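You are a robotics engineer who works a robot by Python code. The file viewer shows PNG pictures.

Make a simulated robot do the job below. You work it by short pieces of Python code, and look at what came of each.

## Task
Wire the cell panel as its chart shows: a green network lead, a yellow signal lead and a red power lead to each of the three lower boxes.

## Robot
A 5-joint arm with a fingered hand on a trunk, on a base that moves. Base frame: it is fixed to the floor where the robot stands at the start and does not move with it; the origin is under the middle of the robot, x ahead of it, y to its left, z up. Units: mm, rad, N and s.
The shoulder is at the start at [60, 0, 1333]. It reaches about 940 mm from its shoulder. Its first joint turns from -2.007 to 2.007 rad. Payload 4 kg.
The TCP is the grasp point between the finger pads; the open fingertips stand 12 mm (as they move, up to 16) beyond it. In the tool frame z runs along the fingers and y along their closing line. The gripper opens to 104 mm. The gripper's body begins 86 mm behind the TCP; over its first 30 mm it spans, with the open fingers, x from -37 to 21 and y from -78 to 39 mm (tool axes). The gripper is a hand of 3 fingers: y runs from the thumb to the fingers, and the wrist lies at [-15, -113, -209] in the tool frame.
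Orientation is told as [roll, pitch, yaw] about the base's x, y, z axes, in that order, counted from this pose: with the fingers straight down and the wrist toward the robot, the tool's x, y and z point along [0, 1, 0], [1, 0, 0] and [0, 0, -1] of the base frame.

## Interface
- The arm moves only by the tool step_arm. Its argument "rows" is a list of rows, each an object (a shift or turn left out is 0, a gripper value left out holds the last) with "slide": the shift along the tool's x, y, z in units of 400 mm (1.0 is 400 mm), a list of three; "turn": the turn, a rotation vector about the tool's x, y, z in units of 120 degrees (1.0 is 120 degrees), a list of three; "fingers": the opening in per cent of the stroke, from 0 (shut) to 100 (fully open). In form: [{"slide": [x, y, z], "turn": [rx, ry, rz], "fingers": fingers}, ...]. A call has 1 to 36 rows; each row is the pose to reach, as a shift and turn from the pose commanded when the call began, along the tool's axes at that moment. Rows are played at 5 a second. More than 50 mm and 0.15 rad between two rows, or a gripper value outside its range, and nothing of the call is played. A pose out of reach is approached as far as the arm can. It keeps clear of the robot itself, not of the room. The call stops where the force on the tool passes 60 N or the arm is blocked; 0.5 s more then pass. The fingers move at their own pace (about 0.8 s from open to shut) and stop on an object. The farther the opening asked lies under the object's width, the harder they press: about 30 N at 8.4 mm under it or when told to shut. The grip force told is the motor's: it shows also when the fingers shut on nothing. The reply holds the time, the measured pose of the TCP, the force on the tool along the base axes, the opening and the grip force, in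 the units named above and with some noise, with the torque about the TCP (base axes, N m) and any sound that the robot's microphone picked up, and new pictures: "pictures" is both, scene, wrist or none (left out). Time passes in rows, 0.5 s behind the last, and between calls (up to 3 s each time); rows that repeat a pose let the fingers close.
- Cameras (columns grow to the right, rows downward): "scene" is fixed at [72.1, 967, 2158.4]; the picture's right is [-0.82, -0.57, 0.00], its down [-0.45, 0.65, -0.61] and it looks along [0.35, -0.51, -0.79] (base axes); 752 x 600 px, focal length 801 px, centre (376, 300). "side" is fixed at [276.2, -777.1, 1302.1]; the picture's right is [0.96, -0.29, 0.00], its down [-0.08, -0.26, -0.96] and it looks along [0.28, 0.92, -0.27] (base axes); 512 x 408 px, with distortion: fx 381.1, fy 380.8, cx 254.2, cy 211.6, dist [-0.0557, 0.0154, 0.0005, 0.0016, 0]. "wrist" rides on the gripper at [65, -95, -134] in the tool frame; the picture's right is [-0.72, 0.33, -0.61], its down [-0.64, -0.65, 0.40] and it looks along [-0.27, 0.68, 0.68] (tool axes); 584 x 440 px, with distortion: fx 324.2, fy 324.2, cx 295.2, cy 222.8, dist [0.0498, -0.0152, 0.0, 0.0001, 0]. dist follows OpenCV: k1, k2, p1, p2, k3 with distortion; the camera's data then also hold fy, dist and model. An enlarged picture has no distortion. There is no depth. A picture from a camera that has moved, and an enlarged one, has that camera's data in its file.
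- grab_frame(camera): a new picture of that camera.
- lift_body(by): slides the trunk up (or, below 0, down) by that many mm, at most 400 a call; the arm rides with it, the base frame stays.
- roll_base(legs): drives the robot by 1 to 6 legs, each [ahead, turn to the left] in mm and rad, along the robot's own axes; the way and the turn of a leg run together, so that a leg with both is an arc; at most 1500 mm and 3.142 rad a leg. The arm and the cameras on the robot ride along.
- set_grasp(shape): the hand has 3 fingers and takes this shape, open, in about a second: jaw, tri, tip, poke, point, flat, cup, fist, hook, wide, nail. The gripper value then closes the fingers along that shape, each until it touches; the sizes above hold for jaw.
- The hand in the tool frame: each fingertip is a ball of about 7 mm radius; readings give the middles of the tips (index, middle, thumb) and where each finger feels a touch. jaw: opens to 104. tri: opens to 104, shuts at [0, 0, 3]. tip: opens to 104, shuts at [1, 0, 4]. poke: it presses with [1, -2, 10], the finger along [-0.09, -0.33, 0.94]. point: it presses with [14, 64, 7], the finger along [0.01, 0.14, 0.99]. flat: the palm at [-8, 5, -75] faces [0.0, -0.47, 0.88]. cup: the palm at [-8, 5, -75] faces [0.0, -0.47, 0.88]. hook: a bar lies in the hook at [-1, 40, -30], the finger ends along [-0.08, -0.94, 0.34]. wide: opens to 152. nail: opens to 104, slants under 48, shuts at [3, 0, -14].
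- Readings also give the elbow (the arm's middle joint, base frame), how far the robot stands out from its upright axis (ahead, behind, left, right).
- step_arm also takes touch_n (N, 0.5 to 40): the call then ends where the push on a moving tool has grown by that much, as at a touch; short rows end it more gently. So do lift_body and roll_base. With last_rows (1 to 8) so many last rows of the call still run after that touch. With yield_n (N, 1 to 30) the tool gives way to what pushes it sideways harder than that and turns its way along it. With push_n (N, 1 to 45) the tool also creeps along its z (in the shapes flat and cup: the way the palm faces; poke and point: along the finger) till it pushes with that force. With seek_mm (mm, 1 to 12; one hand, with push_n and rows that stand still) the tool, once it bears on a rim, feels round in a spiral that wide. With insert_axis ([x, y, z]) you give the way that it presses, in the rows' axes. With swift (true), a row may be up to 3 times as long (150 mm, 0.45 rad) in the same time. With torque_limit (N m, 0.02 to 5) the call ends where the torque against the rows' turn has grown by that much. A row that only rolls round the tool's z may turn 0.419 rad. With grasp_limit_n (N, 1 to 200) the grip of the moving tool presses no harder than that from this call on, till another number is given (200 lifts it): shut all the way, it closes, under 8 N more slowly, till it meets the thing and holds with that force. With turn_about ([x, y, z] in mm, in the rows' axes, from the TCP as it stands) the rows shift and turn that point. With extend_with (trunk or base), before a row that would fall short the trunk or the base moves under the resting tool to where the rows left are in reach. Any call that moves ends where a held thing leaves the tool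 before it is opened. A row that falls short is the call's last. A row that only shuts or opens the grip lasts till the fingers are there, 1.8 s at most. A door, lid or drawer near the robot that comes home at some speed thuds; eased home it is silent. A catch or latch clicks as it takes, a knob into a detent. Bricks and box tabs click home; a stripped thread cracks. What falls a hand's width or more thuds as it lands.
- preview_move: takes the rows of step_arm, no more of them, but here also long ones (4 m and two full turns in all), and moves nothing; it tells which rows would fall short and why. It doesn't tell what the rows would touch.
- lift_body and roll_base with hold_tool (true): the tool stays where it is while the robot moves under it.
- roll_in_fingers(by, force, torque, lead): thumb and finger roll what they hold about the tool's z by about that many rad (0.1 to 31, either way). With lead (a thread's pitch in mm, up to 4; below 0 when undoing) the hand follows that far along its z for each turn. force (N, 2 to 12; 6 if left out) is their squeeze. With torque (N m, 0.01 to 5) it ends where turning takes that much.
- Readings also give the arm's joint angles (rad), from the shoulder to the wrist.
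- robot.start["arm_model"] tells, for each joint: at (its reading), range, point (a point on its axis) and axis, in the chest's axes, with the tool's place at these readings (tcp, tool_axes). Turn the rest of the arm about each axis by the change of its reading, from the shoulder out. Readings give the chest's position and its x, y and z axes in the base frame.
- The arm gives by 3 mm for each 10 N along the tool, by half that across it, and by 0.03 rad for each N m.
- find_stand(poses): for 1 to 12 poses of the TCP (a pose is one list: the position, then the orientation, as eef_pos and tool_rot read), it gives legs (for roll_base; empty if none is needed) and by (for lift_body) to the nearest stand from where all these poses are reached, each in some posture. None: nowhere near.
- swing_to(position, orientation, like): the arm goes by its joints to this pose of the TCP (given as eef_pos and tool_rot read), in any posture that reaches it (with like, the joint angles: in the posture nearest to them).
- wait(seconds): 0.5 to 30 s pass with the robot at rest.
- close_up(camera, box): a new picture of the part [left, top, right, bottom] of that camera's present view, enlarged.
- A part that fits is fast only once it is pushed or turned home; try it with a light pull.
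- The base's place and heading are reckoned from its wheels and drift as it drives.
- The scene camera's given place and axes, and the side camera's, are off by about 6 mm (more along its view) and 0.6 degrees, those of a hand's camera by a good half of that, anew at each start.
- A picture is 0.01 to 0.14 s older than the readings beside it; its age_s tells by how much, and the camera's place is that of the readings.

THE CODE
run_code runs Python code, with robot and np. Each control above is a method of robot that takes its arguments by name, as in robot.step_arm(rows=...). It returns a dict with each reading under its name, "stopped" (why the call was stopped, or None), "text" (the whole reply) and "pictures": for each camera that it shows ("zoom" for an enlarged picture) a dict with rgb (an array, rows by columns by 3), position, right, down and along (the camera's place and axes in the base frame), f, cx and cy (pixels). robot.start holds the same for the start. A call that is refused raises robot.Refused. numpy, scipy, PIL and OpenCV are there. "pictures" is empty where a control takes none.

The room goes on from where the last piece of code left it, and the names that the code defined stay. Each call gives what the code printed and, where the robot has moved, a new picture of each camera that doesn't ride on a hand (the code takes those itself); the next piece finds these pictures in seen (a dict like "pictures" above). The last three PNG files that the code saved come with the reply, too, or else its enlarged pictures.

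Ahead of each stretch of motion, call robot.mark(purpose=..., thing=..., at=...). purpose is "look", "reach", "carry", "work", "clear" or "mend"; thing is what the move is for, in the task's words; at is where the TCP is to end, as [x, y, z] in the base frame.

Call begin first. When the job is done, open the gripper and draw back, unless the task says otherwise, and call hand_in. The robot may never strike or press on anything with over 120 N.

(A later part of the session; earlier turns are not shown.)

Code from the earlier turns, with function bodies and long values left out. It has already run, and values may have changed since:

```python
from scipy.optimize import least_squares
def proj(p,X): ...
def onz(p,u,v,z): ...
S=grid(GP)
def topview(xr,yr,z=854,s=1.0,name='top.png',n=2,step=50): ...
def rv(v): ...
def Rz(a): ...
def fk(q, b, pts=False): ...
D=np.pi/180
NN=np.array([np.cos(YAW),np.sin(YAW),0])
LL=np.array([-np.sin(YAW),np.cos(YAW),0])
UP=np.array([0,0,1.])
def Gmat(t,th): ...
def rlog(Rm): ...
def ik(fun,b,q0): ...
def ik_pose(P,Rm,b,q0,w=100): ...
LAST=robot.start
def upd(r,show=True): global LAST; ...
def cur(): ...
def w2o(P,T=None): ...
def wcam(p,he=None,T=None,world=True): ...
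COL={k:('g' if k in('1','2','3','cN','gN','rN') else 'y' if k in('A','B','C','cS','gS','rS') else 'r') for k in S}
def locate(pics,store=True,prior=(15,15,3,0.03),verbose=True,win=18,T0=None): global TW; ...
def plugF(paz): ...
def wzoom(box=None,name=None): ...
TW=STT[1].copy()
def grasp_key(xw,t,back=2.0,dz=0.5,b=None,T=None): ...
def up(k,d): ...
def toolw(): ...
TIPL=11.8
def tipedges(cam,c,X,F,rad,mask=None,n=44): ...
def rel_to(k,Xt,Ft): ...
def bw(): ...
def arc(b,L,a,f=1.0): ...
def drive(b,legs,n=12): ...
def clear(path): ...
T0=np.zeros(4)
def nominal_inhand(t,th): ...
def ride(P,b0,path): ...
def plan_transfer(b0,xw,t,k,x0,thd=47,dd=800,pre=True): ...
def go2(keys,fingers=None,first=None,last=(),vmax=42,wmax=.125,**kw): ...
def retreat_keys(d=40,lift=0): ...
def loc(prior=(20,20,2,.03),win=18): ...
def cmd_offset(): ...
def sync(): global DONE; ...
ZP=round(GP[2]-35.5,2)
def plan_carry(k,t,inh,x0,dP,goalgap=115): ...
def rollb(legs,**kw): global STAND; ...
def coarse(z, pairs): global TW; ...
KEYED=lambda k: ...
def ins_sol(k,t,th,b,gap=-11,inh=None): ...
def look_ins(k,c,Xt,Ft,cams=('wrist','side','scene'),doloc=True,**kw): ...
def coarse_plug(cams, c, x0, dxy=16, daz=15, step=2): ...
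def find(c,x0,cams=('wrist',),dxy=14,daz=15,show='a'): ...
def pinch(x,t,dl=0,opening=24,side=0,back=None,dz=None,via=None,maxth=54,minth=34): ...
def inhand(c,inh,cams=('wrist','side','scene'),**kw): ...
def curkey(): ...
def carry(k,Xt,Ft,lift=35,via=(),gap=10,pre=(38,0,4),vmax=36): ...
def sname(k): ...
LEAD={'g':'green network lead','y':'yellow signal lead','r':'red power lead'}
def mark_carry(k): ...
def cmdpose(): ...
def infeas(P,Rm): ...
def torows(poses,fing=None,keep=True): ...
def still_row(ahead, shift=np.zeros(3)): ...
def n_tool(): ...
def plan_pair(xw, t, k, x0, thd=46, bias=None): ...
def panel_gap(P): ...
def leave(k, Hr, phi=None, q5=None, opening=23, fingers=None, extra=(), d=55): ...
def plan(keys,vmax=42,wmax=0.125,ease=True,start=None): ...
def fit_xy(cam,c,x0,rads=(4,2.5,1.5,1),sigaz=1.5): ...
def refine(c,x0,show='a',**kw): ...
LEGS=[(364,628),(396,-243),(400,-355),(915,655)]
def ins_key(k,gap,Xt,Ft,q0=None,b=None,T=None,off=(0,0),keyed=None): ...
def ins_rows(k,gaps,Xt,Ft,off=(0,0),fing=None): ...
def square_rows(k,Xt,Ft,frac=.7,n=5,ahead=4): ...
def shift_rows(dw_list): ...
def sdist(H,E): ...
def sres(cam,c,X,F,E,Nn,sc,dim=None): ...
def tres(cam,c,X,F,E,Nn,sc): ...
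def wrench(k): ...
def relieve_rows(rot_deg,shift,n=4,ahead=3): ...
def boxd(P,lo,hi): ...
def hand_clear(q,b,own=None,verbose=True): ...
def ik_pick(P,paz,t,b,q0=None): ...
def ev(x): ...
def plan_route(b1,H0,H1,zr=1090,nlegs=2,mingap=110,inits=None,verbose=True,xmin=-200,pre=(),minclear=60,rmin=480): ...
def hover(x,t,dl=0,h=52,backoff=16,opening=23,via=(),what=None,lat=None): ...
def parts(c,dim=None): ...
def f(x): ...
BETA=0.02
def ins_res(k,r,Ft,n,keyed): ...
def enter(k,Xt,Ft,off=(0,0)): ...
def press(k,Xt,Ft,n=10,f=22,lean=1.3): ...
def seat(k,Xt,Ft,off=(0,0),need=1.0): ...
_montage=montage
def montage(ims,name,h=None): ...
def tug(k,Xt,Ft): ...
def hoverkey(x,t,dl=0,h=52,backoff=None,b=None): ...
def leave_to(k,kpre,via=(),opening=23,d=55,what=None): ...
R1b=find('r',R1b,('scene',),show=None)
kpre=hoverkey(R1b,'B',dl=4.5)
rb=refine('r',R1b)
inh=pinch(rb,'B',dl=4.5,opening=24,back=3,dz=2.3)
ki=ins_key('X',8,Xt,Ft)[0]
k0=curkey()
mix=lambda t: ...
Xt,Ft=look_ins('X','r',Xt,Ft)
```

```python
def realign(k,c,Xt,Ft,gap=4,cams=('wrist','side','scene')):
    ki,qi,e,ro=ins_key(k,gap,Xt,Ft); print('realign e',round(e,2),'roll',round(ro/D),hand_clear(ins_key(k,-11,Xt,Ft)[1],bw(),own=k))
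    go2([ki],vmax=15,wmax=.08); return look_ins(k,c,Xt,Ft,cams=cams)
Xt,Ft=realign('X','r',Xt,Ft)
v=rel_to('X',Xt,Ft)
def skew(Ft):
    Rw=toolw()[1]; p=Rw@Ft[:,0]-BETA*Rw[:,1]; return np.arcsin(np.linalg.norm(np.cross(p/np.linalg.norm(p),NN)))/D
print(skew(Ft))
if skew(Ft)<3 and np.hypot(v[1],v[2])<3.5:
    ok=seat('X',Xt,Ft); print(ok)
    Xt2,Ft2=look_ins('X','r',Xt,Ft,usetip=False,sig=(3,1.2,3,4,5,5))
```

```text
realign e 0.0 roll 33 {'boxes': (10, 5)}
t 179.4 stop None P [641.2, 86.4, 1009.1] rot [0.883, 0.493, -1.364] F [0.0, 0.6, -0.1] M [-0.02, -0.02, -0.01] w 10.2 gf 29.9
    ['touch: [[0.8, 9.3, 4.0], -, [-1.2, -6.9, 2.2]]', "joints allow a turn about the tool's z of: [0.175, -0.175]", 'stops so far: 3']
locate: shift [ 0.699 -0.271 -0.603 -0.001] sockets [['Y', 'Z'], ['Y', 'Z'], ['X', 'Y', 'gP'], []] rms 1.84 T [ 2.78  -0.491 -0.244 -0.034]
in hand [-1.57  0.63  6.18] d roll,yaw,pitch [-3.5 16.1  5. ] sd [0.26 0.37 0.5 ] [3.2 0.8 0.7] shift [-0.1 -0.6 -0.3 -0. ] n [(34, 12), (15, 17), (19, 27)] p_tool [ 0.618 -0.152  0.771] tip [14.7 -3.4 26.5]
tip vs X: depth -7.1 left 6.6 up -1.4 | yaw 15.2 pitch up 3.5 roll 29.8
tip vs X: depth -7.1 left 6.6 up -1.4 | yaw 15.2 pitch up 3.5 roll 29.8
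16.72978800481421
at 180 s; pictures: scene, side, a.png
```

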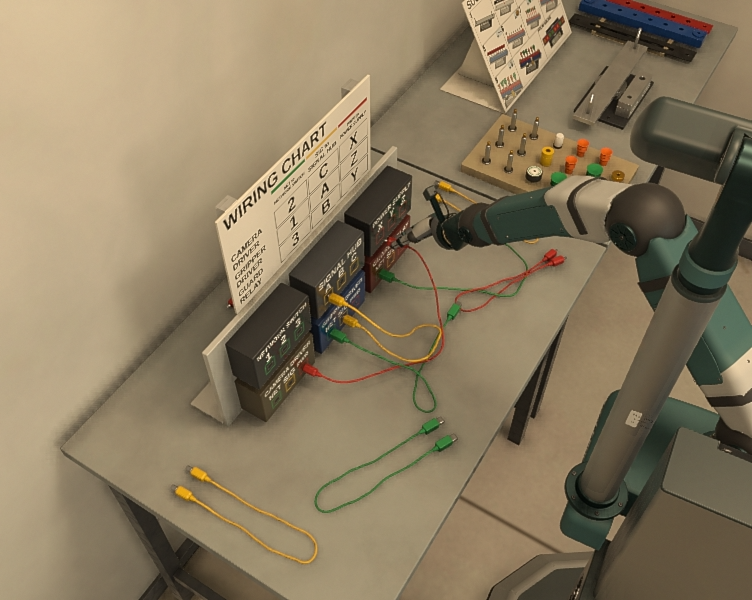

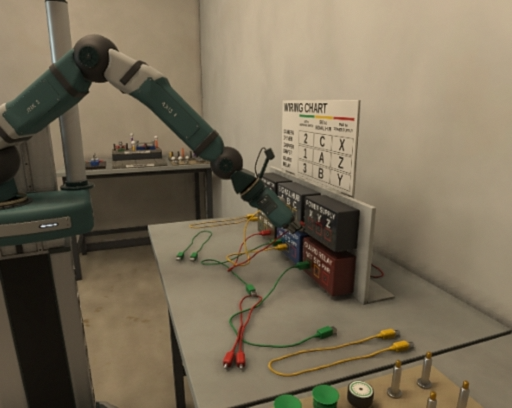

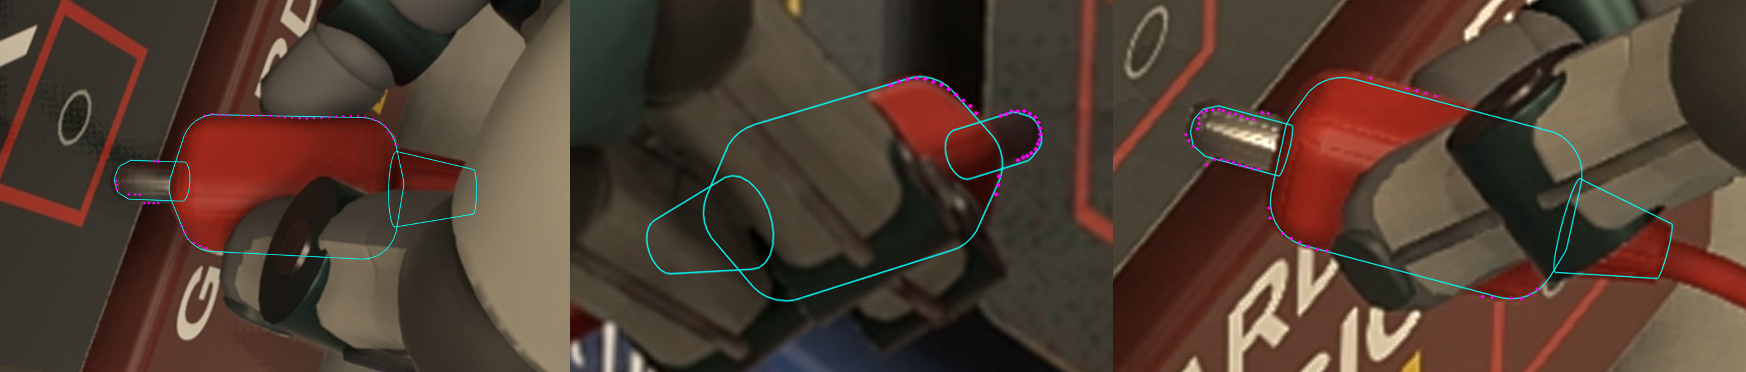

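```python
print(LAST['fingertips'])
Xn=np.array([0.3,0.5,6.4]); Fn=Gmat('B',48.5*D).T
ki,qi,e,ro=ins_key('X',5,Xn,Fn)
r=go2([ki],vmax=15,wmax=.08,grasp_limit_n=11); print(r['fingertips'])
Xt,Ft=look_ins('X','r',Xn,Fn,sig=(3,1,3,6,7,8))
```

```text
[[1.0, 12.6, 4.0], [-9.0, -1.4, -58.6], [-1.9, -11.2, 2.1]]
t 181.4 stop None P [640.3, 88.9, 1010.8] rot [0.826, 0.627, -1.511] F [-0.3, -0.5, -0.1] M [-0.01, -0.01, 0.0] w 12.6 gf 10.8
    ['touch: [[0.8, 8.2, 4.4], -, [1.6, -8.4, 2.7]]', "joints allow a turn about the tool's z of: [0.0, 0.0]", 'stops so far: 3']
[[0.4, 11.8, 4.5], [-9.0, -1.4, -58.6], [2.5, -12.2, 2.3]]
locate: shift [-0.154 -0.438 -0.427 -0.003] sockets [['Y', 'Z', 'rP'], ['Z', 'rP'], ['X', 'Y', 'gP'], ['gP']] rms 0.57 T [ 2.463  0.631 -0.671 -0.037]
in hand [ 1.15 -0.5   6.62] d roll,yaw,pitch [ 1.9 -5.8 -2.9] sd [0.24 0.38 0.55] [2.6 0.5 0.4] shift [-0.1 -0.2 -0.6 -0.2] n [(31, 15), (26, 17), (20, 21)] p_tool [0.695 0.101 0.712] tip [19.5  2.2 25.4]
tip vs X: depth -5.0 left -1.5 up -0.6 | yaw -7.0 pitch up -2.1 roll 37.9
at 182 s; pictures: scene, side, a.png
```

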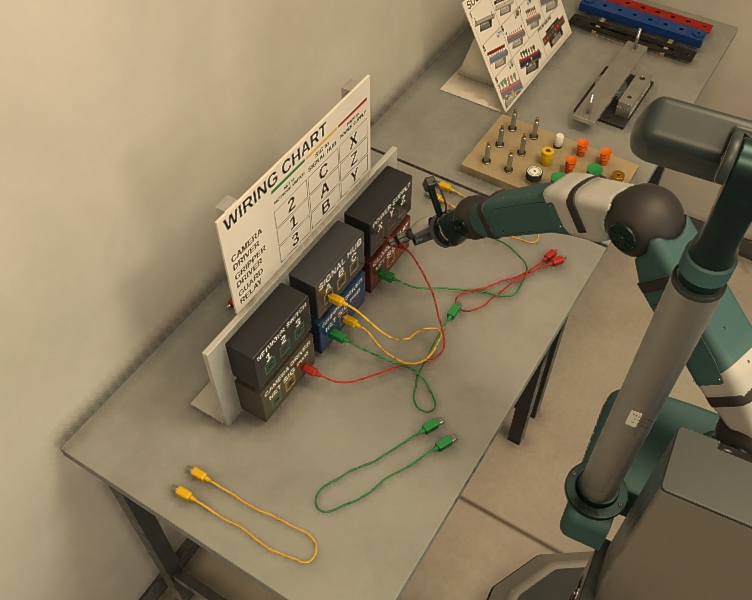

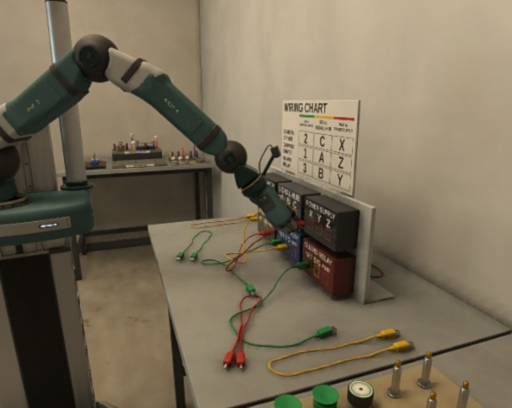

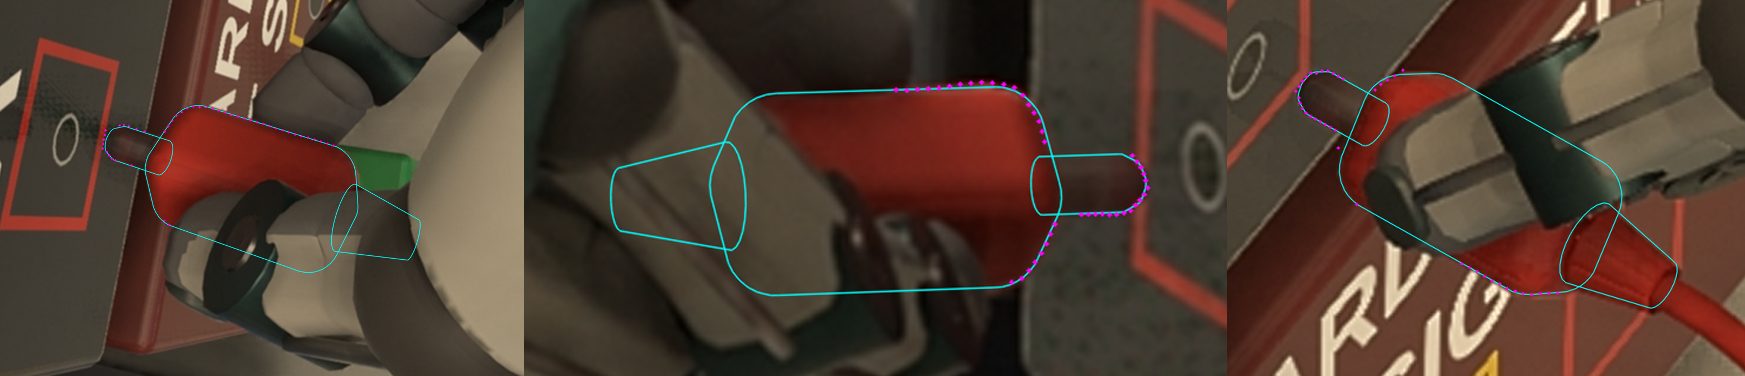

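```python
def ins_rows(k,gaps,Xt,Ft,off=(0,0),fing=None,reg=None):
    P0,R0,q0,b=cur(); qf,_=ik_pose(P0,R0,b,q0); poses=[]; q=qf
    n=Rz(-TW[3])@NN; tip=Xt+Ft[:,0]*(14.6+TIPL); keyed=KEYED(k); Rf=fk(qf,b)[1]
    reg=REG if reg is None else reg
    for i,g in enumerate(gaps):
        Pt=w2o(S[k]-g*NN+off[0]*LL+off[1]*UP)
        q,e=ik(lambda p,r:np.r_[p+r@tip-Pt,ins_res(k,r,Ft,n,keyed),rlog(r@Rf.T)*reg],b,q)
        Rr=fk(q,b)[1]
        if i==0 and len(gaps)>3: Rr=rv(rlog(Rr@Rf.T)*.6)@Rf
        poses.append((Pt-Rr@tip,Rr))
    return torows(poses,fing)
def press(k,Xt,Ft,n=11,f=22,lean=1.3):
    Pw,Rw=toolw(); p=Rw@Ft[:,0]; y=Rw[:,1]; y=y-NN*(y@NN)
    lat=(p-NN*(p@NN)-BETA*y)*26*.75-lean*y
    sh=Rz(-TW[3])@lat
    rows=[still_row(8,sh*min(1,(i+1)/4)) for i in range(4)]; rows+=[rows[-1]]*(n-4)
    r=upd(robot.step_arm(rows=rows,push_n=f,insert_axis=n_tool(),grasp_limit_n=200),False)
    snap='snap' in r['text'] or 'click' in r['text']
    print('press: stop',r['stopped'],'gf',r['grasp_force'],'w',r['grip_width'],[l for l in r['text'].split('\n') if l.startswith(('heard','out of'))]); wrench(k); return snap,rel_to(k,Xt,Ft)
REG=40
ok=seat('X',Xt,Ft); print(ok, LAST['fingertips'])
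Xt2,Ft2=look_ins('X','r',Xt,Fn,usetip=False,sig=(3,1.2,3,6,7,7))
```

```text
tip vs X: depth -5.0 left -1.5 up -0.6 | yaw -7.0 pitch up -2.1 roll 37.9
enter: stop True F [-0.3, -0.9, -0.6] gf 10.8 []
tip vs X: depth 4.6 left -1.4 up -0.1 | yaw -6.3 pitch up -1.8 roll 37.4
press: stop None gf 30.1 w 11.0 ['heard: snap']
wrench at socket: F [-20.9  -2.8   0.7] M [ 0.044  0.089 -0.127]
tip vs X: depth 15.3 left -3.9 up 0.7 | yaw -6.3 pitch up -2.2 roll 37.7
tug: pull 4.3 F [4.4, -1.3, -3.5] stop None ['mean force: [3.29, -1.78, -3.09]']
tip vs X: depth 13.5 left -3.6 up -0.3 | yaw -6.4 pitch up -1.9 roll 37.3
4.275729621257888 [[0.4, 11.8, 4.5], [-9.0, -1.4, -58.6], [-1.0, -11.6, 2.0]]
locate: shift [-0.686  0.466  1.109  0.   ] sockets [['Y', 'Z'], ['Y', 'Z'], ['Y', 'gP'], ['Y', 'gP']] rms 0.25 T [ 1.802  0.846  0.438 -0.036]
in hand [-0.97  0.59  5.87] d roll,yaw,pitch [-3.6  1.5  0.4] sd [0.23 0.38 0.53] [1.9 0.8 0.7] shift [-0.2  0.1 -0.5 -0.1] n [(43, 0), (23, 0), (33, 0)] p_tool [ 0.656 -0.025  0.754] tip [16.4 -0.1 25.8]
tip vs X: depth 11.0 left 0.2 up 0.0 | yaw 1.5 pitch up -0.3 roll 31.8
at 187 s; pictures: scene, side, a.png
```

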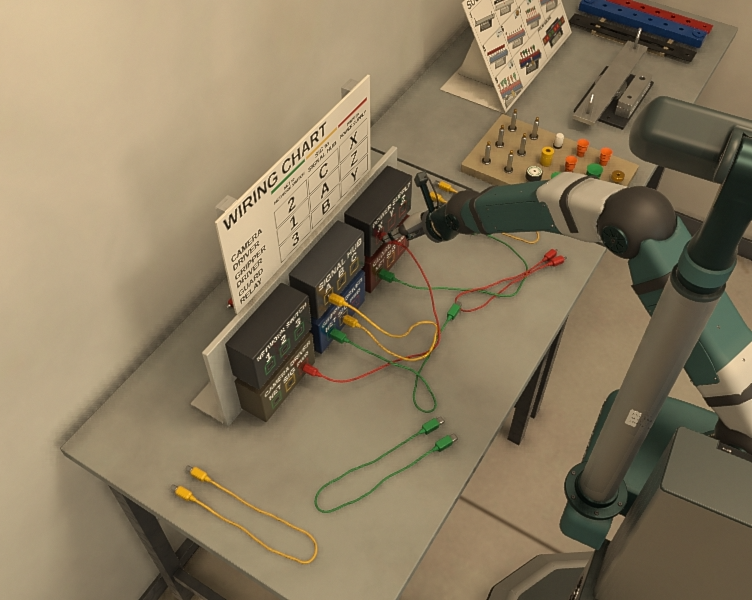

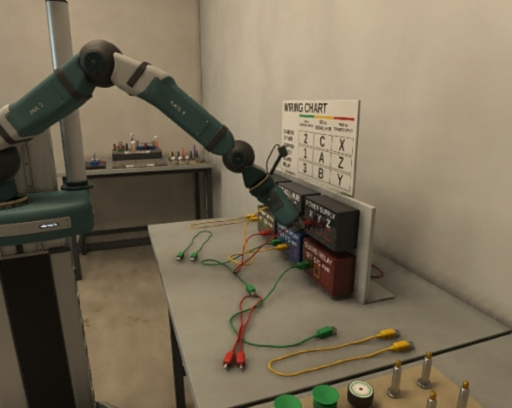

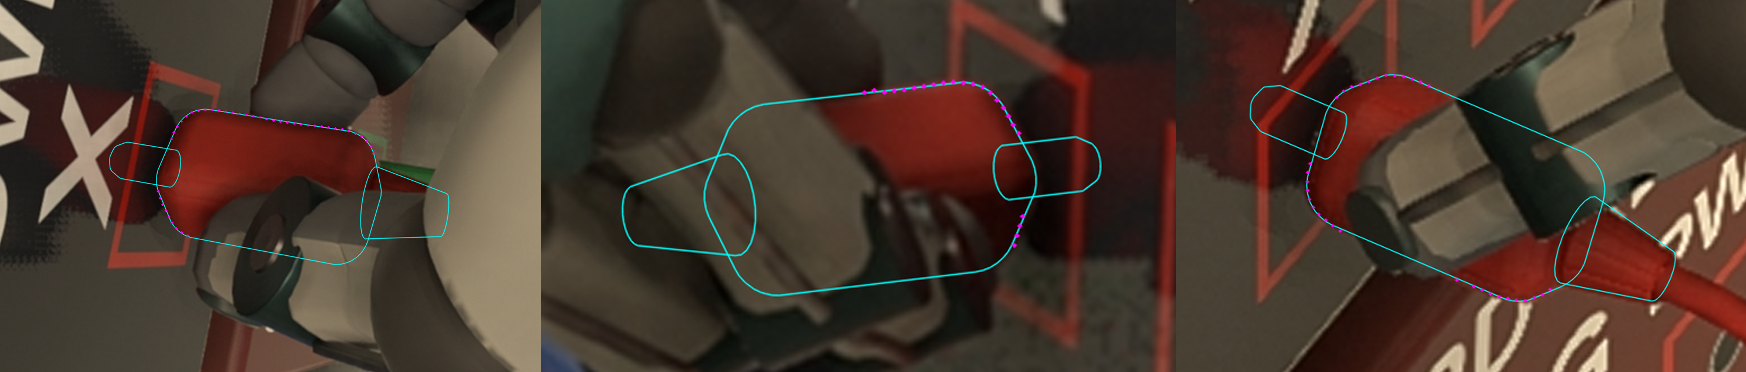

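```python
G1a=find('g',np.array([413,291,ZP,-108*D]),('scene','side'),show='a'); G1b=find('g',np.array([376,307,ZP,-107*D]),('scene','side'),show='b')
def plan_pair(xw,t,k,x0,thd=46,minclear=62,xmin=-250,goalgap=120,lift=np.zeros(3),q3min=.85):
    cz=bw()[3]
    def ev(x):
        b1=np.r_[x[:3],cz]; kg,th,e,qg=grasp_key(xw,t,b=b1,T=T0)
        p2=drive(b1,[x[3:]]); ki,qi,e2,ro=ins_sol(k,t,th,p2[-1])
        return b1,p2,th,qg,qi,ro,ride(xw[:3]+lift,b1,p2),e+e2
    def f(x):
        b1,p2,th,qg,qi,ro,hp,e=ev(x); goal=S[k]-goalgap*NN
        return np.r_[(th/D-thd)/3,ro/D*2,max(0,minclear-clear(p2))/3,max(0,q3min-qi[2])*30,max(0,.85-qg[2])*30,max(0,abs(qg[0])-1.78)*50,max(0,abs(qi[0])-1.78)*50,(hp[-1]-goal)[:2]/80,max(0,hp[1:,0].max()-max(580,xw[0]))/20,x[3]/1000,x[4]/2,e,max(0,xmin-p2[:,0].min())/60]
    x=least_squares(f,x0,x_scale=[100,100,.2,100,.2],diff_step=1e-3,max_nfev=50).x
    b1,p2,th,qg,qi,ro,hp,e=ev(x)
    print('b1',b1,'leg',x[3:],'th',round(th/D,1),'roll',round(ro/D,1),'qg',qg,'qi',qi,'\nb2',p2[-1],'clear',clear(p2).round(),'xmin',p2[:,0].min().round(),'hand',hp[::3,:2].round(0).tolist(),round(e,2),hand_clear(qg,b1),hand_clear(qi,p2[-1]))
    return b1,x[3:],qg
b1,leg,qg=plan_pair(G1a,'A','cN',[110,950,-2.65,1350,1.95])
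```

```text
g [413.237 296.138 858.622] az -112.7 med 0.08 rms 0.24 [63, 33]
   score 0.54 moved [0.2 5.1]
g [374.537 312.392 858.626] az -112.8 med 0.09 rms 0.25 [64, 34]
   score 0.54 moved [-1.5  5.4]
b1 [ 201.673 1040.015   -2.776 1183.   ] leg [1462.353    2.126] th 48.8 roll -0.1 qg [-1.595  1.221  1.245 -0.341 -1.086] qi [-1.503  1.345  0.84  -0.059 -1.087] 
b2 [  31.448 -149.891   -0.65  1183.   ] clear 61.0 xmin -240.0 hand [[413.0, 296.0], [469.0, 293.0], [520.0, 318.0], [550.0, 366.0], [552.0, 422.0]] 0.0 {'table': (0, 0)} {'boxes': (8, 0)}
at 187 s; pictures: a.png, b.png
```

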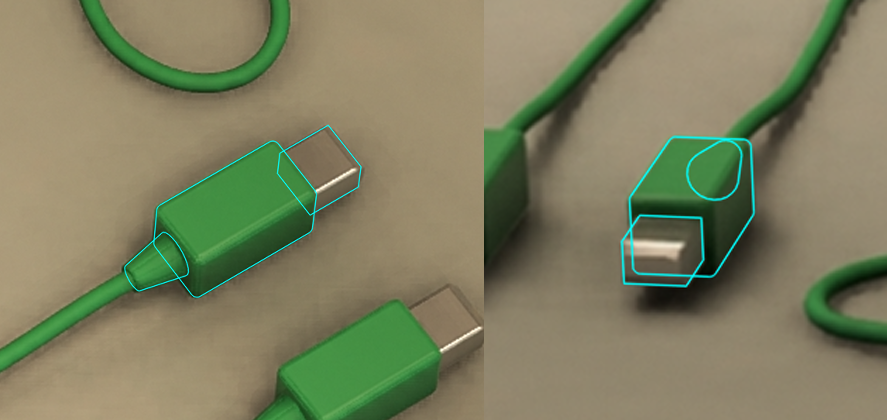

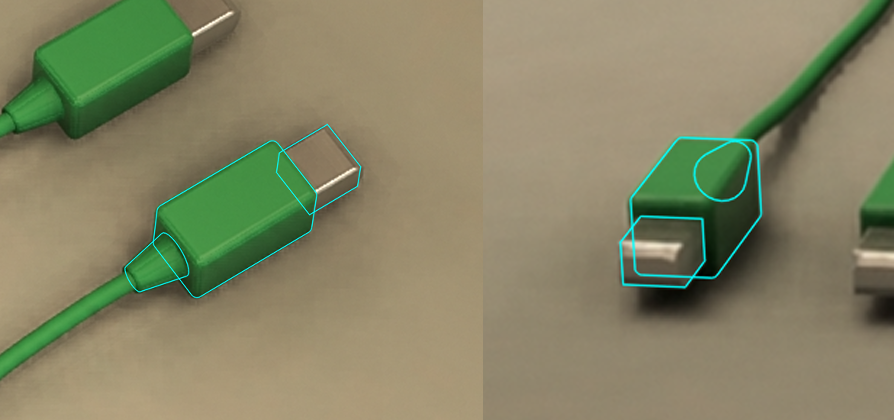

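```python
legs,Hr,p=plan_route(b1,toolw()[0],G1a[:3]+[5,15,0],nlegs=2,mingap=140,minclear=70,xmin=-250)
legs1,Hr1,p=plan_route(b1,toolw()[0],G1a[:3]+[5,15,0],nlegs=1,mingap=140,minclear=70,xmin=-250)
```

```text
legs [[-258.49, -0.0], [-631.668, -1.342]] cost 5.8 end err [ 0.04  -0.027  0.004] clear 125.0 xmin -99.0 gap 140.0 
hand [[532.0, 280.0], [514.0, 408.0], [496.0, 536.0], [429.0, 473.0], [337.0, 465.0]]
legs [[-836.438, -0.946]] cost 145.9 end err [3.019 0.613 0.4  ] clear 60.0 xmin -67.0 gap 140.0 
hand [[542.0, 84.0], [426.0, 244.0], [397.0, 439.0]]
at 187 s; pictures: none, as the robot has not moved
```

```python
r=leave('X',Hr,phi=2.25,q5=-0.2)
assert not r['stopped']
robot.mark(purpose='reach',thing='left green network lead, first plug',at=[float(v) for v in w2o(G1a[:3])])
def comp(legs): return [[L*1.003,a*(1.035 if abs(a)>.5 else 1.01)] for L,a in legs]
r=rollb(comp(legs)); print('wanted',b1); wzoom(None,'a');
```

```text
t 193.3 stop None P [520.8, 298.3, 1089.4] rot [-0.157, -0.234, 0.29] F [0.2, 0.5, -0.4] M [0.01, -0.03, -0.01] w 25.1 gf 0.0
    ["joints allow a turn about the tool's z of: [0.0, 0.0]", 'stops so far: 3']
t 199.1 stop None P [317.7, 496.1, 1089.1] rot [-0.158, -0.235, -1.081] F [0.2, 0.2, 0.4] M [0.0, 0.0, -0.01] w 25.1 gf 0.0
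    ['stops so far: 3', 'cut short: leg 2']
planned [ 211.402 1032.827   -2.82  1183.7  ] got [ 218.545 1064.9     -2.801 1182.8  ] err [ 7.143 32.073  0.019 -0.9  ]
wanted [ 201.673 1040.015   -2.776 1183.   ]
at 199 s; pictures: scene, side, a.png
```

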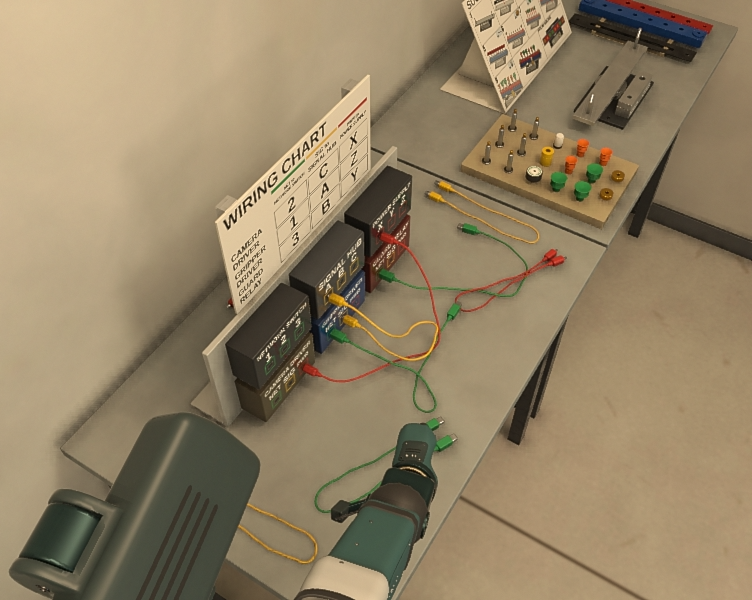

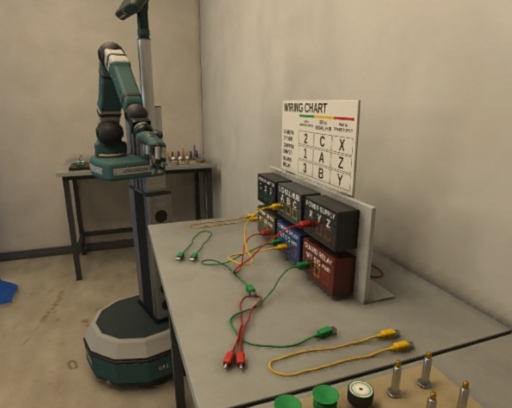

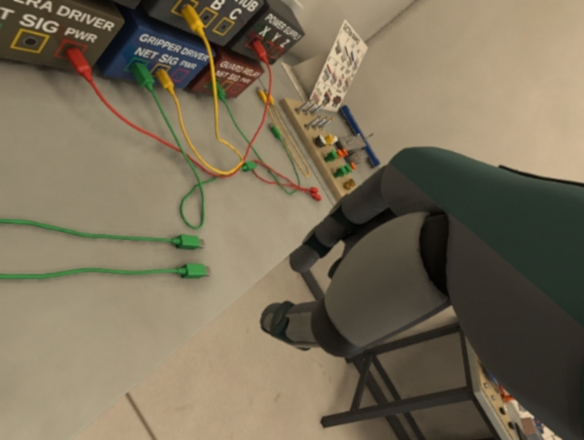

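```python
z=wzoom()
def coarse2(z,pts):
    global TW
    cw=wcam(z)['position']; co=w2o(cw); Tp=TW.copy()
    def mk(x):
        yaw=Tp[3]+x[2]; return np.r_[cw+[x[0],x[1],0]-Rz(yaw)@co,yaw]
    s=least_squares(lambda x:np.r_[(proj(wcam(z,T=mk(x)),np.array([p[0] for p in pts]))-np.array([p[1] for p in pts])).ravel(),x/[100,100,.03]],np.zeros(3),x_scale=[1,1,.003])
    TW=mk(s.x); print('coarse',s.x,abs(s.fun).max())
coarse2(z,[(S['cS'],(32,41)),(G1a[:3],(188,241)),(G1b[:3],(194,271)),(S['X']-15*NN,(259,45)),(S['gN']-15*NN,(142,73))])
T_=locate([wzoom([0,0,200,150]),wzoom([130,0,330,150])],prior=(6,6,2,.008),win=10); print(bw())
cw=wcam(z); print('far table foot',onz(cw,323,424,0),'floor',onz(cw,150,439,0),onz(cw,300,439,0))
ga=refine('g',G1a); gb=refine('g',G1b,'b')
print(grasp_key(G1a,'A')[1]/D)
xl=plan_transfer(bw(),G1a,'A','cN',[0,0,1460,2.12],pre=False)
```

```text
coarse [-5.01  -4.678 -0.017] 2.9321514887239744
locate: shift [-1.462 -3.747 -0.387  0.009] sockets [['cS', 'gP'], ['C', 'Z', 'gP']] rms 0.1 T [-9.655 -4.727  0.051 -0.044]
[ 215.447 1057.59    -2.809 1182.8  ]
far table foot [-639.787 -798.855    0.   ] floor [-10.16   -4.807   0.   ] [-546.938 -595.58     0.   ]
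wrist fit: d [-0.5  0.5] az -112.7 sd [0.07 0.14] n 61
wrist fit: d [-0.4  0.4] az -112.6 sd [0.08 0.15] n 47
51.98777127663941
legs [   0.       0.    1474.398    2.15 ] th 51.987770734341446 roll -0.0007032824416044833 qg [-1.605  1.26   1.189 -0.363 -1.131] qi [-1.489  1.324  0.913 -0.151 -1.131] 
b1 [ 215.447 1057.59    -2.809 1182.8  ] b2 [  19.57  -132.836   -0.659 1182.8  ] clear 76.01400381829524 xmin -246.23147031441184 hand [[413.0, 296.0], [475.0, 299.0], [527.0, 332.0], [554.0, 388.0], [549.0, 449.0]] 5.684341886080801e-13
at 199 s; pictures: a.png, b.png
```

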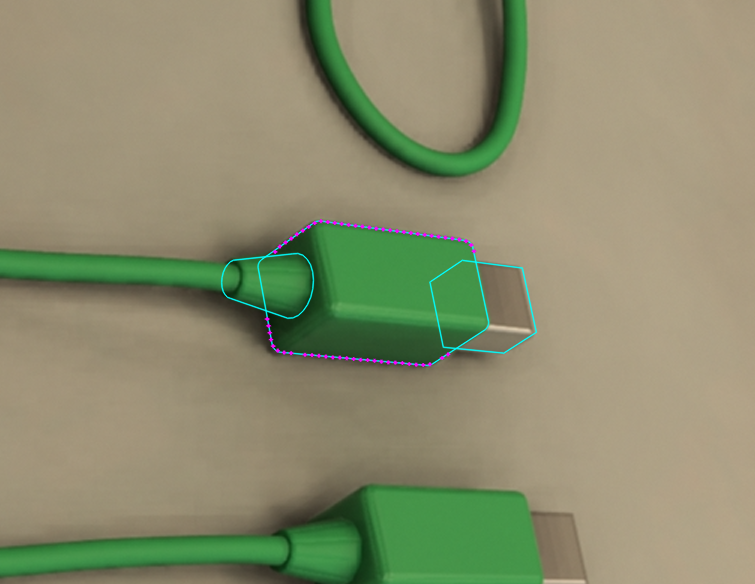

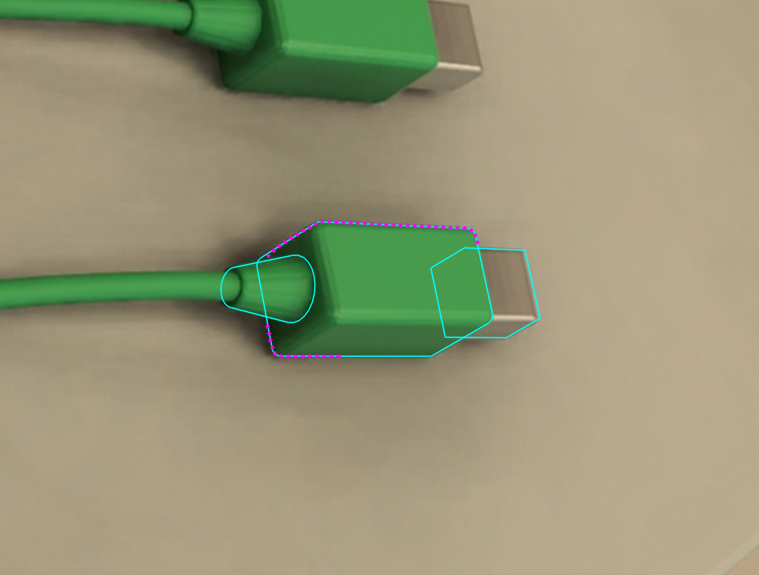

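```python
import inspect
print(bw(), toolw() if callable(toolw) else None)
```

```text
[ 215.447 1057.59    -2.809 1182.8  ] (array([ 329.585,  476.9  , 1089.151]), array([[ 0.907,  0.419, -0.043],
       [ 0.393, -0.877, -0.275],
       [-0.153,  0.233, -0.96 ]]))
at 199 s; pictures: none, as the robot has not moved
```

```python
print(LEAD,COL, LEGS)
topview((300,1000),(-400,750),s=1.2)
```

```text
{'g': 'green network lead', 'y': 'yellow signal lead', 'r': 'red power lead'} {'1': 'g', '2': 'g', '3': 'g', 'A': 'y', 'B': 'y', 'C': 'y', 'X': 'r', 'Y': 'r', 'Z': 'r', 'cN': 'g', 'cS': 'y', 'cP': 'r', 'gN': 'g', 'gS': 'y', 'gP': 'r', 'rN': 'g', 'rS': 'y', 'rP': 'r'} [(364, 628), (396, -243), (400, -355), (915, 655)]
at 199 s; pictures: top.png
```

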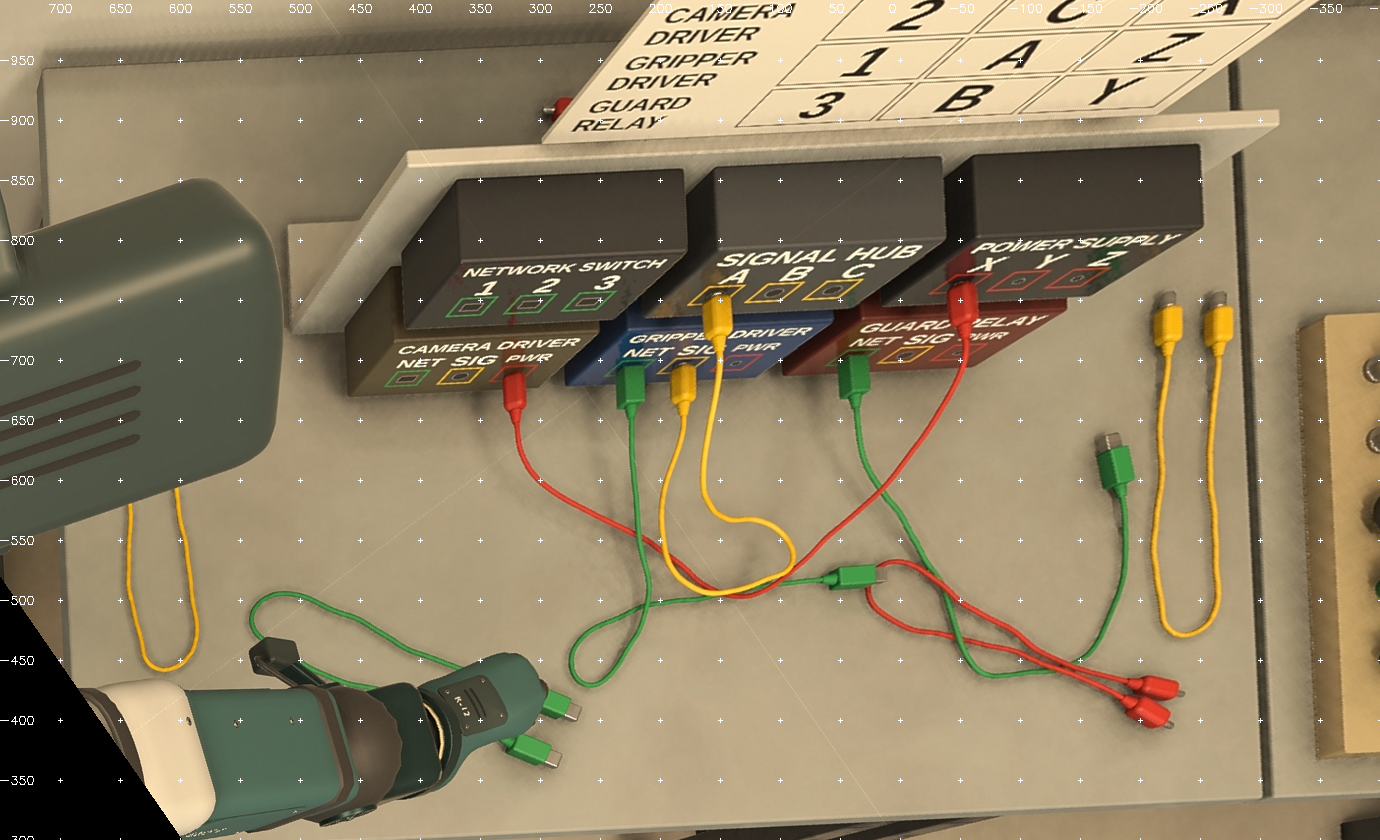

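```python
print(G1a/[1,1,1,D],G1b/[1,1,1,D])
for dl in(-3,-1.5,0): 
    kg,th,e,qg=grasp_key(G1a+[0,0,0,dl*D],'A',dz=2); print(dl,th/D,qg,hand_clear(qg,bw()))
r=hover(G1a,'A',dl=-1.5,opening=22,what='green network lead (left), first plug')
print(toolw()[0])
ga=refine('g',G1a); print(ga/[1,1,1,D])
```

```text
[ 413.237  296.138  858.622 -112.693] [ 374.537  312.392  858.626 -112.771]
-3 45.613312321361036 [-1.601  1.251  1.14  -0.227 -1.039] {'table': (2, 0)}
-1.5 48.62495188347546 [-1.603  1.252  1.166 -0.291 -1.083] {'table': (2, 0)}
0 51.98775517579626 [-1.605  1.256  1.191 -0.362 -1.131] {'table': (1, 0)}
theta 48.6 q [-1.603  1.252  1.166 -0.291 -1.083] 0.0
[420.116 316.658 916.451]
wrist fit: d [0.2 1.3] az -112.7 sd [0.08 0.17] n 59
[ 413.426  297.413  858.622 -112.668]
at 202 s; pictures: scene, side, a.png
```

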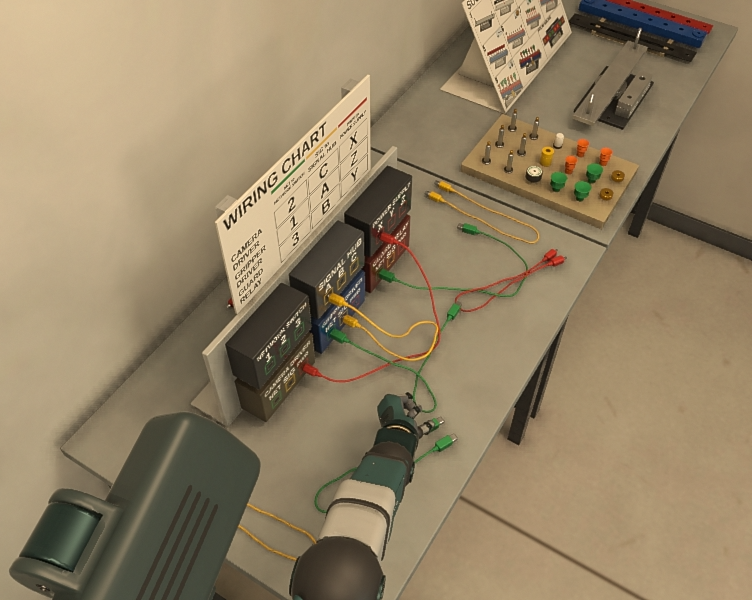

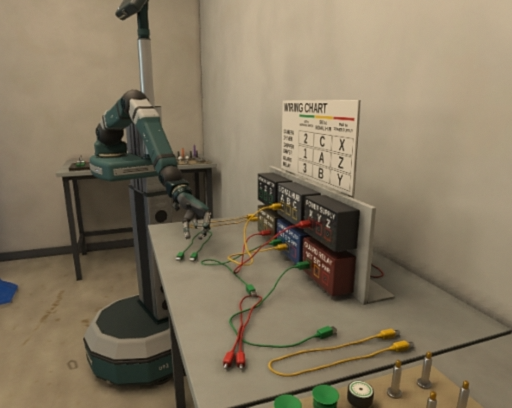

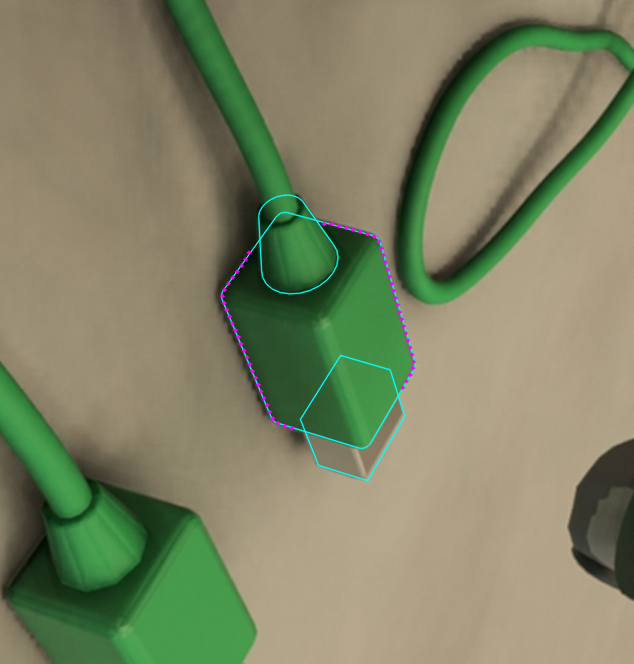

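```python
inh=pinch(ga,'A',dl=-1.5,opening=22,side=-0.5,back=3,dz=2.3)
print(inh)
```

```text
theta 48.4
down: F [0.8, -0.1, -0.6] touch None err [ 0.1 -2.4  0.1] None
shut: F [0.6, 0.6, 0.6] gf 30.1 w 13.3 touch [[-0.4, 10.2, 3.4], None, [1.2, -6.3, 2.4]] [[-0.1, 13.7, 3.0], [-8.1, -3.7, -52.4], [0.5, -10.2, 2.2]]
(array([ 1.57 , -1.519,  6.12 ]), array([[-0.663,  0.007, -0.749],
       [ 0.014,  1.   , -0.003],
       [ 0.749, -0.013, -0.663]]))
at 205 s; pictures: scene, side
```

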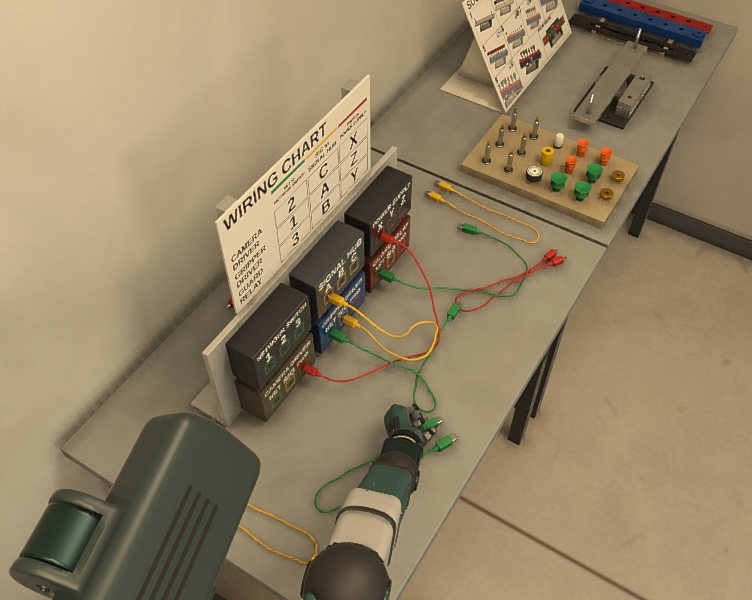

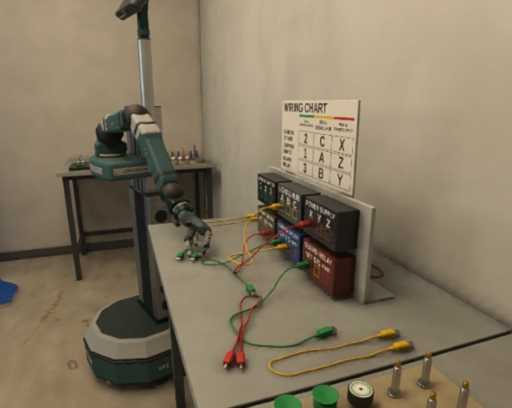

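```python
Xt,Ft=inhand('g',inh)
leg=plan_carry('cN','A',(Xt,Ft),[1474,2.15],np.array([0,0,90.]))
```

```text
in hand [0.6  1.5  5.98] d roll,yaw,pitch [-0.7 -1.2  0.1] sd [0.23 0.39 0.49] [1.  0.5 0.4] shift [-0.5  0.5  0.1  0.5] n [(31, 0), (30, 15), (26, 23)] p_tool [-0.662 -0.007  0.75 ] tip [-16.9   1.3  25.8]
leg [1519.576    2.184] roll -0.01 qi [-1.491  1.367  0.8   -0.046 -1.074] b2 [  36.023 -164.257   -0.624 1182.8  ] clear 54.0 xmin -252.0 hand [[416.0, 300.0], [472.0, 301.0], [519.0, 331.0], [544.0, 380.0], [540.0, 436.0]]
at 205 s; pictures: a.png
```

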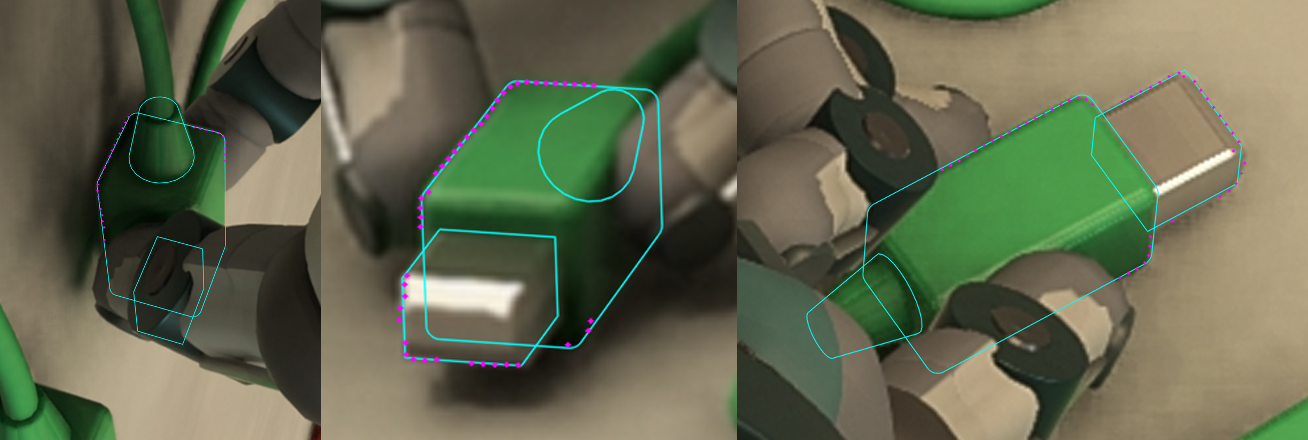

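```python
b1=bw(); Pw=toolw()[0]+[0,0,90]
for L in (1440,1460,1475,1490):
    def g(a):
        p2=drive(b1,[[L,a[0]]]); return ins_sol('cN','A',None,p2[-1],inh=(Xt,Ft))[3]/D
    a=least_squares(g,[2.15],diff_step=1e-3).x[0]
    p2=drive(b1,[[L,a]],24); ki,qi,e2,ro=ins_sol('cN','A',None,p2[-1],inh=(Xt,Ft))
    print(L,round(a,3),'roll',round(ro/D,2),qi,p2[-1],[round(clear(p2[i:i+1])) for i in range(0,25,2)],ride(Pw,b1,p2)[-1],hand_clear(qi,p2[-1]))
```

```text
1440 2.284 roll 0.0 [-1.392  1.049  1.498 -0.426 -1.074] [ 105.203  -84.      -0.525 1182.8  ] [139, 140, 152, 173, 202, 236, 267, 297, 328, 358, 247, 131, 13] [547.122 563.241 953.851] {'boxes': (9, 0)}
1460 2.256 roll 0.0 [-1.419  1.11   1.355 -0.345 -1.074] [  87.217 -104.775   -0.553 1182.8  ] [139, 140, 153, 177, 208, 245, 278, 311, 344, 364, 254, 139, 20] [546.576 530.207 953.851] {'boxes': (9, 0)}
1475 2.237 roll 0.0 [-1.439  1.162  1.24  -0.281 -1.074] [  74.027 -120.061   -0.572 1182.8  ] [139, 141, 155, 179, 212, 251, 286, 321, 356, 368, 259, 145, 27] [545.541 505.948 953.851] {'boxes': (9, 0)}
1490 2.219 roll 0.0 [-1.457  1.219  1.113 -0.212 -1.074] [  61.064 -135.122   -0.59  1182.8  ] [139, 141, 156, 182, 217, 257, 294, 331, 368, 372, 264, 152, 35] [544.025 482.098 953.851] {'boxes': (9, 0)}
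at 205 s; pictures: none, as the robot has not moved
```

```python
def plan_carry2(k,t,inh,x0,Pw,goalgap=115,minclear=64,q3min=.82,rollw=2,xmax=585,b1=None):
    b1=bw() if b1 is None else b1
    def ev(x):
        p2=drive(b1,x.reshape(-1,2),8); ki,qi,e2,ro=ins_sol(k,t,None,p2[-1],inh=inh); return p2,qi,ro,ride(Pw,b1,p2),e2
    def f(x):
        p2,qi,ro,hp,e=ev(x); l=x.reshape(-1,2)
        return np.r_[ro/D*rollw,max(0,minclear-clear(p2[1:]))/2,max(0,q3min-qi[2])*30,max(0,abs(qi[0])-1.8)*50,(hp[-1]-(S[k]-goalgap*NN))[:2]/50,max(0,hp[:,0].max()-xmax)/10,e,np.diff(l[:,0])/1000,np.diff(l[:,1])/2,max(0,-270-p2[:,0].min())/30]
    x=least_squares(f,np.array(x0,float),x_scale=[100,.2]*(len(x0)//2),diff_step=1e-3,max_nfev=50).x; p2,qi,ro,hp,e=ev(x)
    print('legs',x,'roll',round(ro/D,2),'qi',qi,'b2',p2[-1],'clear',clear(p2).round(),'xmin',p2[:,0].min().round(),'hand',hp[::2,:2].round(0).tolist(),hand_clear(qi,p2[-1]))
    return x.reshape(-1,2)
legs=plan_carry2('cN','A',(Xt,Ft),[760,1.09,760,1.09],Pw)
```

```text
legs [ 504.252    0.681 1033.667    1.546] roll -0.98 qi [-1.441  1.376  0.774 -0.017 -1.088] b2 [  28.905 -162.877   -0.582 1182.8  ] clear 61.0 xmin -272.0 hand [[416.0, 300.0], [427.0, 294.0], [438.0, 290.0], [450.0, 287.0], [462.0, 287.0], [498.0, 320.0], [519.0, 364.0], [522.0, 412.0], [507.0, 458.0]] {'boxes': (9, 0)}
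at 205 s; pictures: none, as the robot has not moved
```

```python
mark_carry('cN')
r=go2([up(curkey(),[0,0,90])],vmax=36,grasp_limit_n=12)
assert not r['stopped']
r=rollb(comp(legs))
print(toolw()[0])
if not r['stopped']: loc(prior=(25,25,2,.03),win=20); print(bw(), toolw()[0])
```

```text
t 206.0 stop None P [412.9, 324.3, 953.3] rot [-0.847, 0.0, -0.375] F [-0.7, 0.9, -0.8] M [0.03, 0.04, 0.01] w 14.0 gf 12.3
    ['touch: [[0.9, 8.9, 3.1], -, [1.9, -5.9, 2.8]]', "joints allow a turn about the tool's z of: [0.0, 0.0]", 'stops so far: 3']
t 214.6 stop None P [451.6, 513.0, 952.1] rot [-0.849, 0.003, 1.937] F [-0.2, -0.2, 1.1] M [-0.01, -0.04, -0.03] w 14.5 gf 12.0
    ['touch: [[1.6, 8.8, 2.8], -, [1.1, -6.9, 2.6]]', 'stops so far: 3', 'cut short: leg 2']
planned [  77.047 -152.651   -0.504 1182.8  ] got [  42.771 -175.602   -0.494 1183.   ] err [-34.276 -22.951   0.01    0.2  ]
[464.099 487.887 952.151]
too few sockets
[  42.771 -175.602   -0.494 1183.   ] [464.099 487.887 952.151]
at 215 s; pictures: scene, side, 894_zoom.png, 895_zoom.png, 896_zoom.png
```

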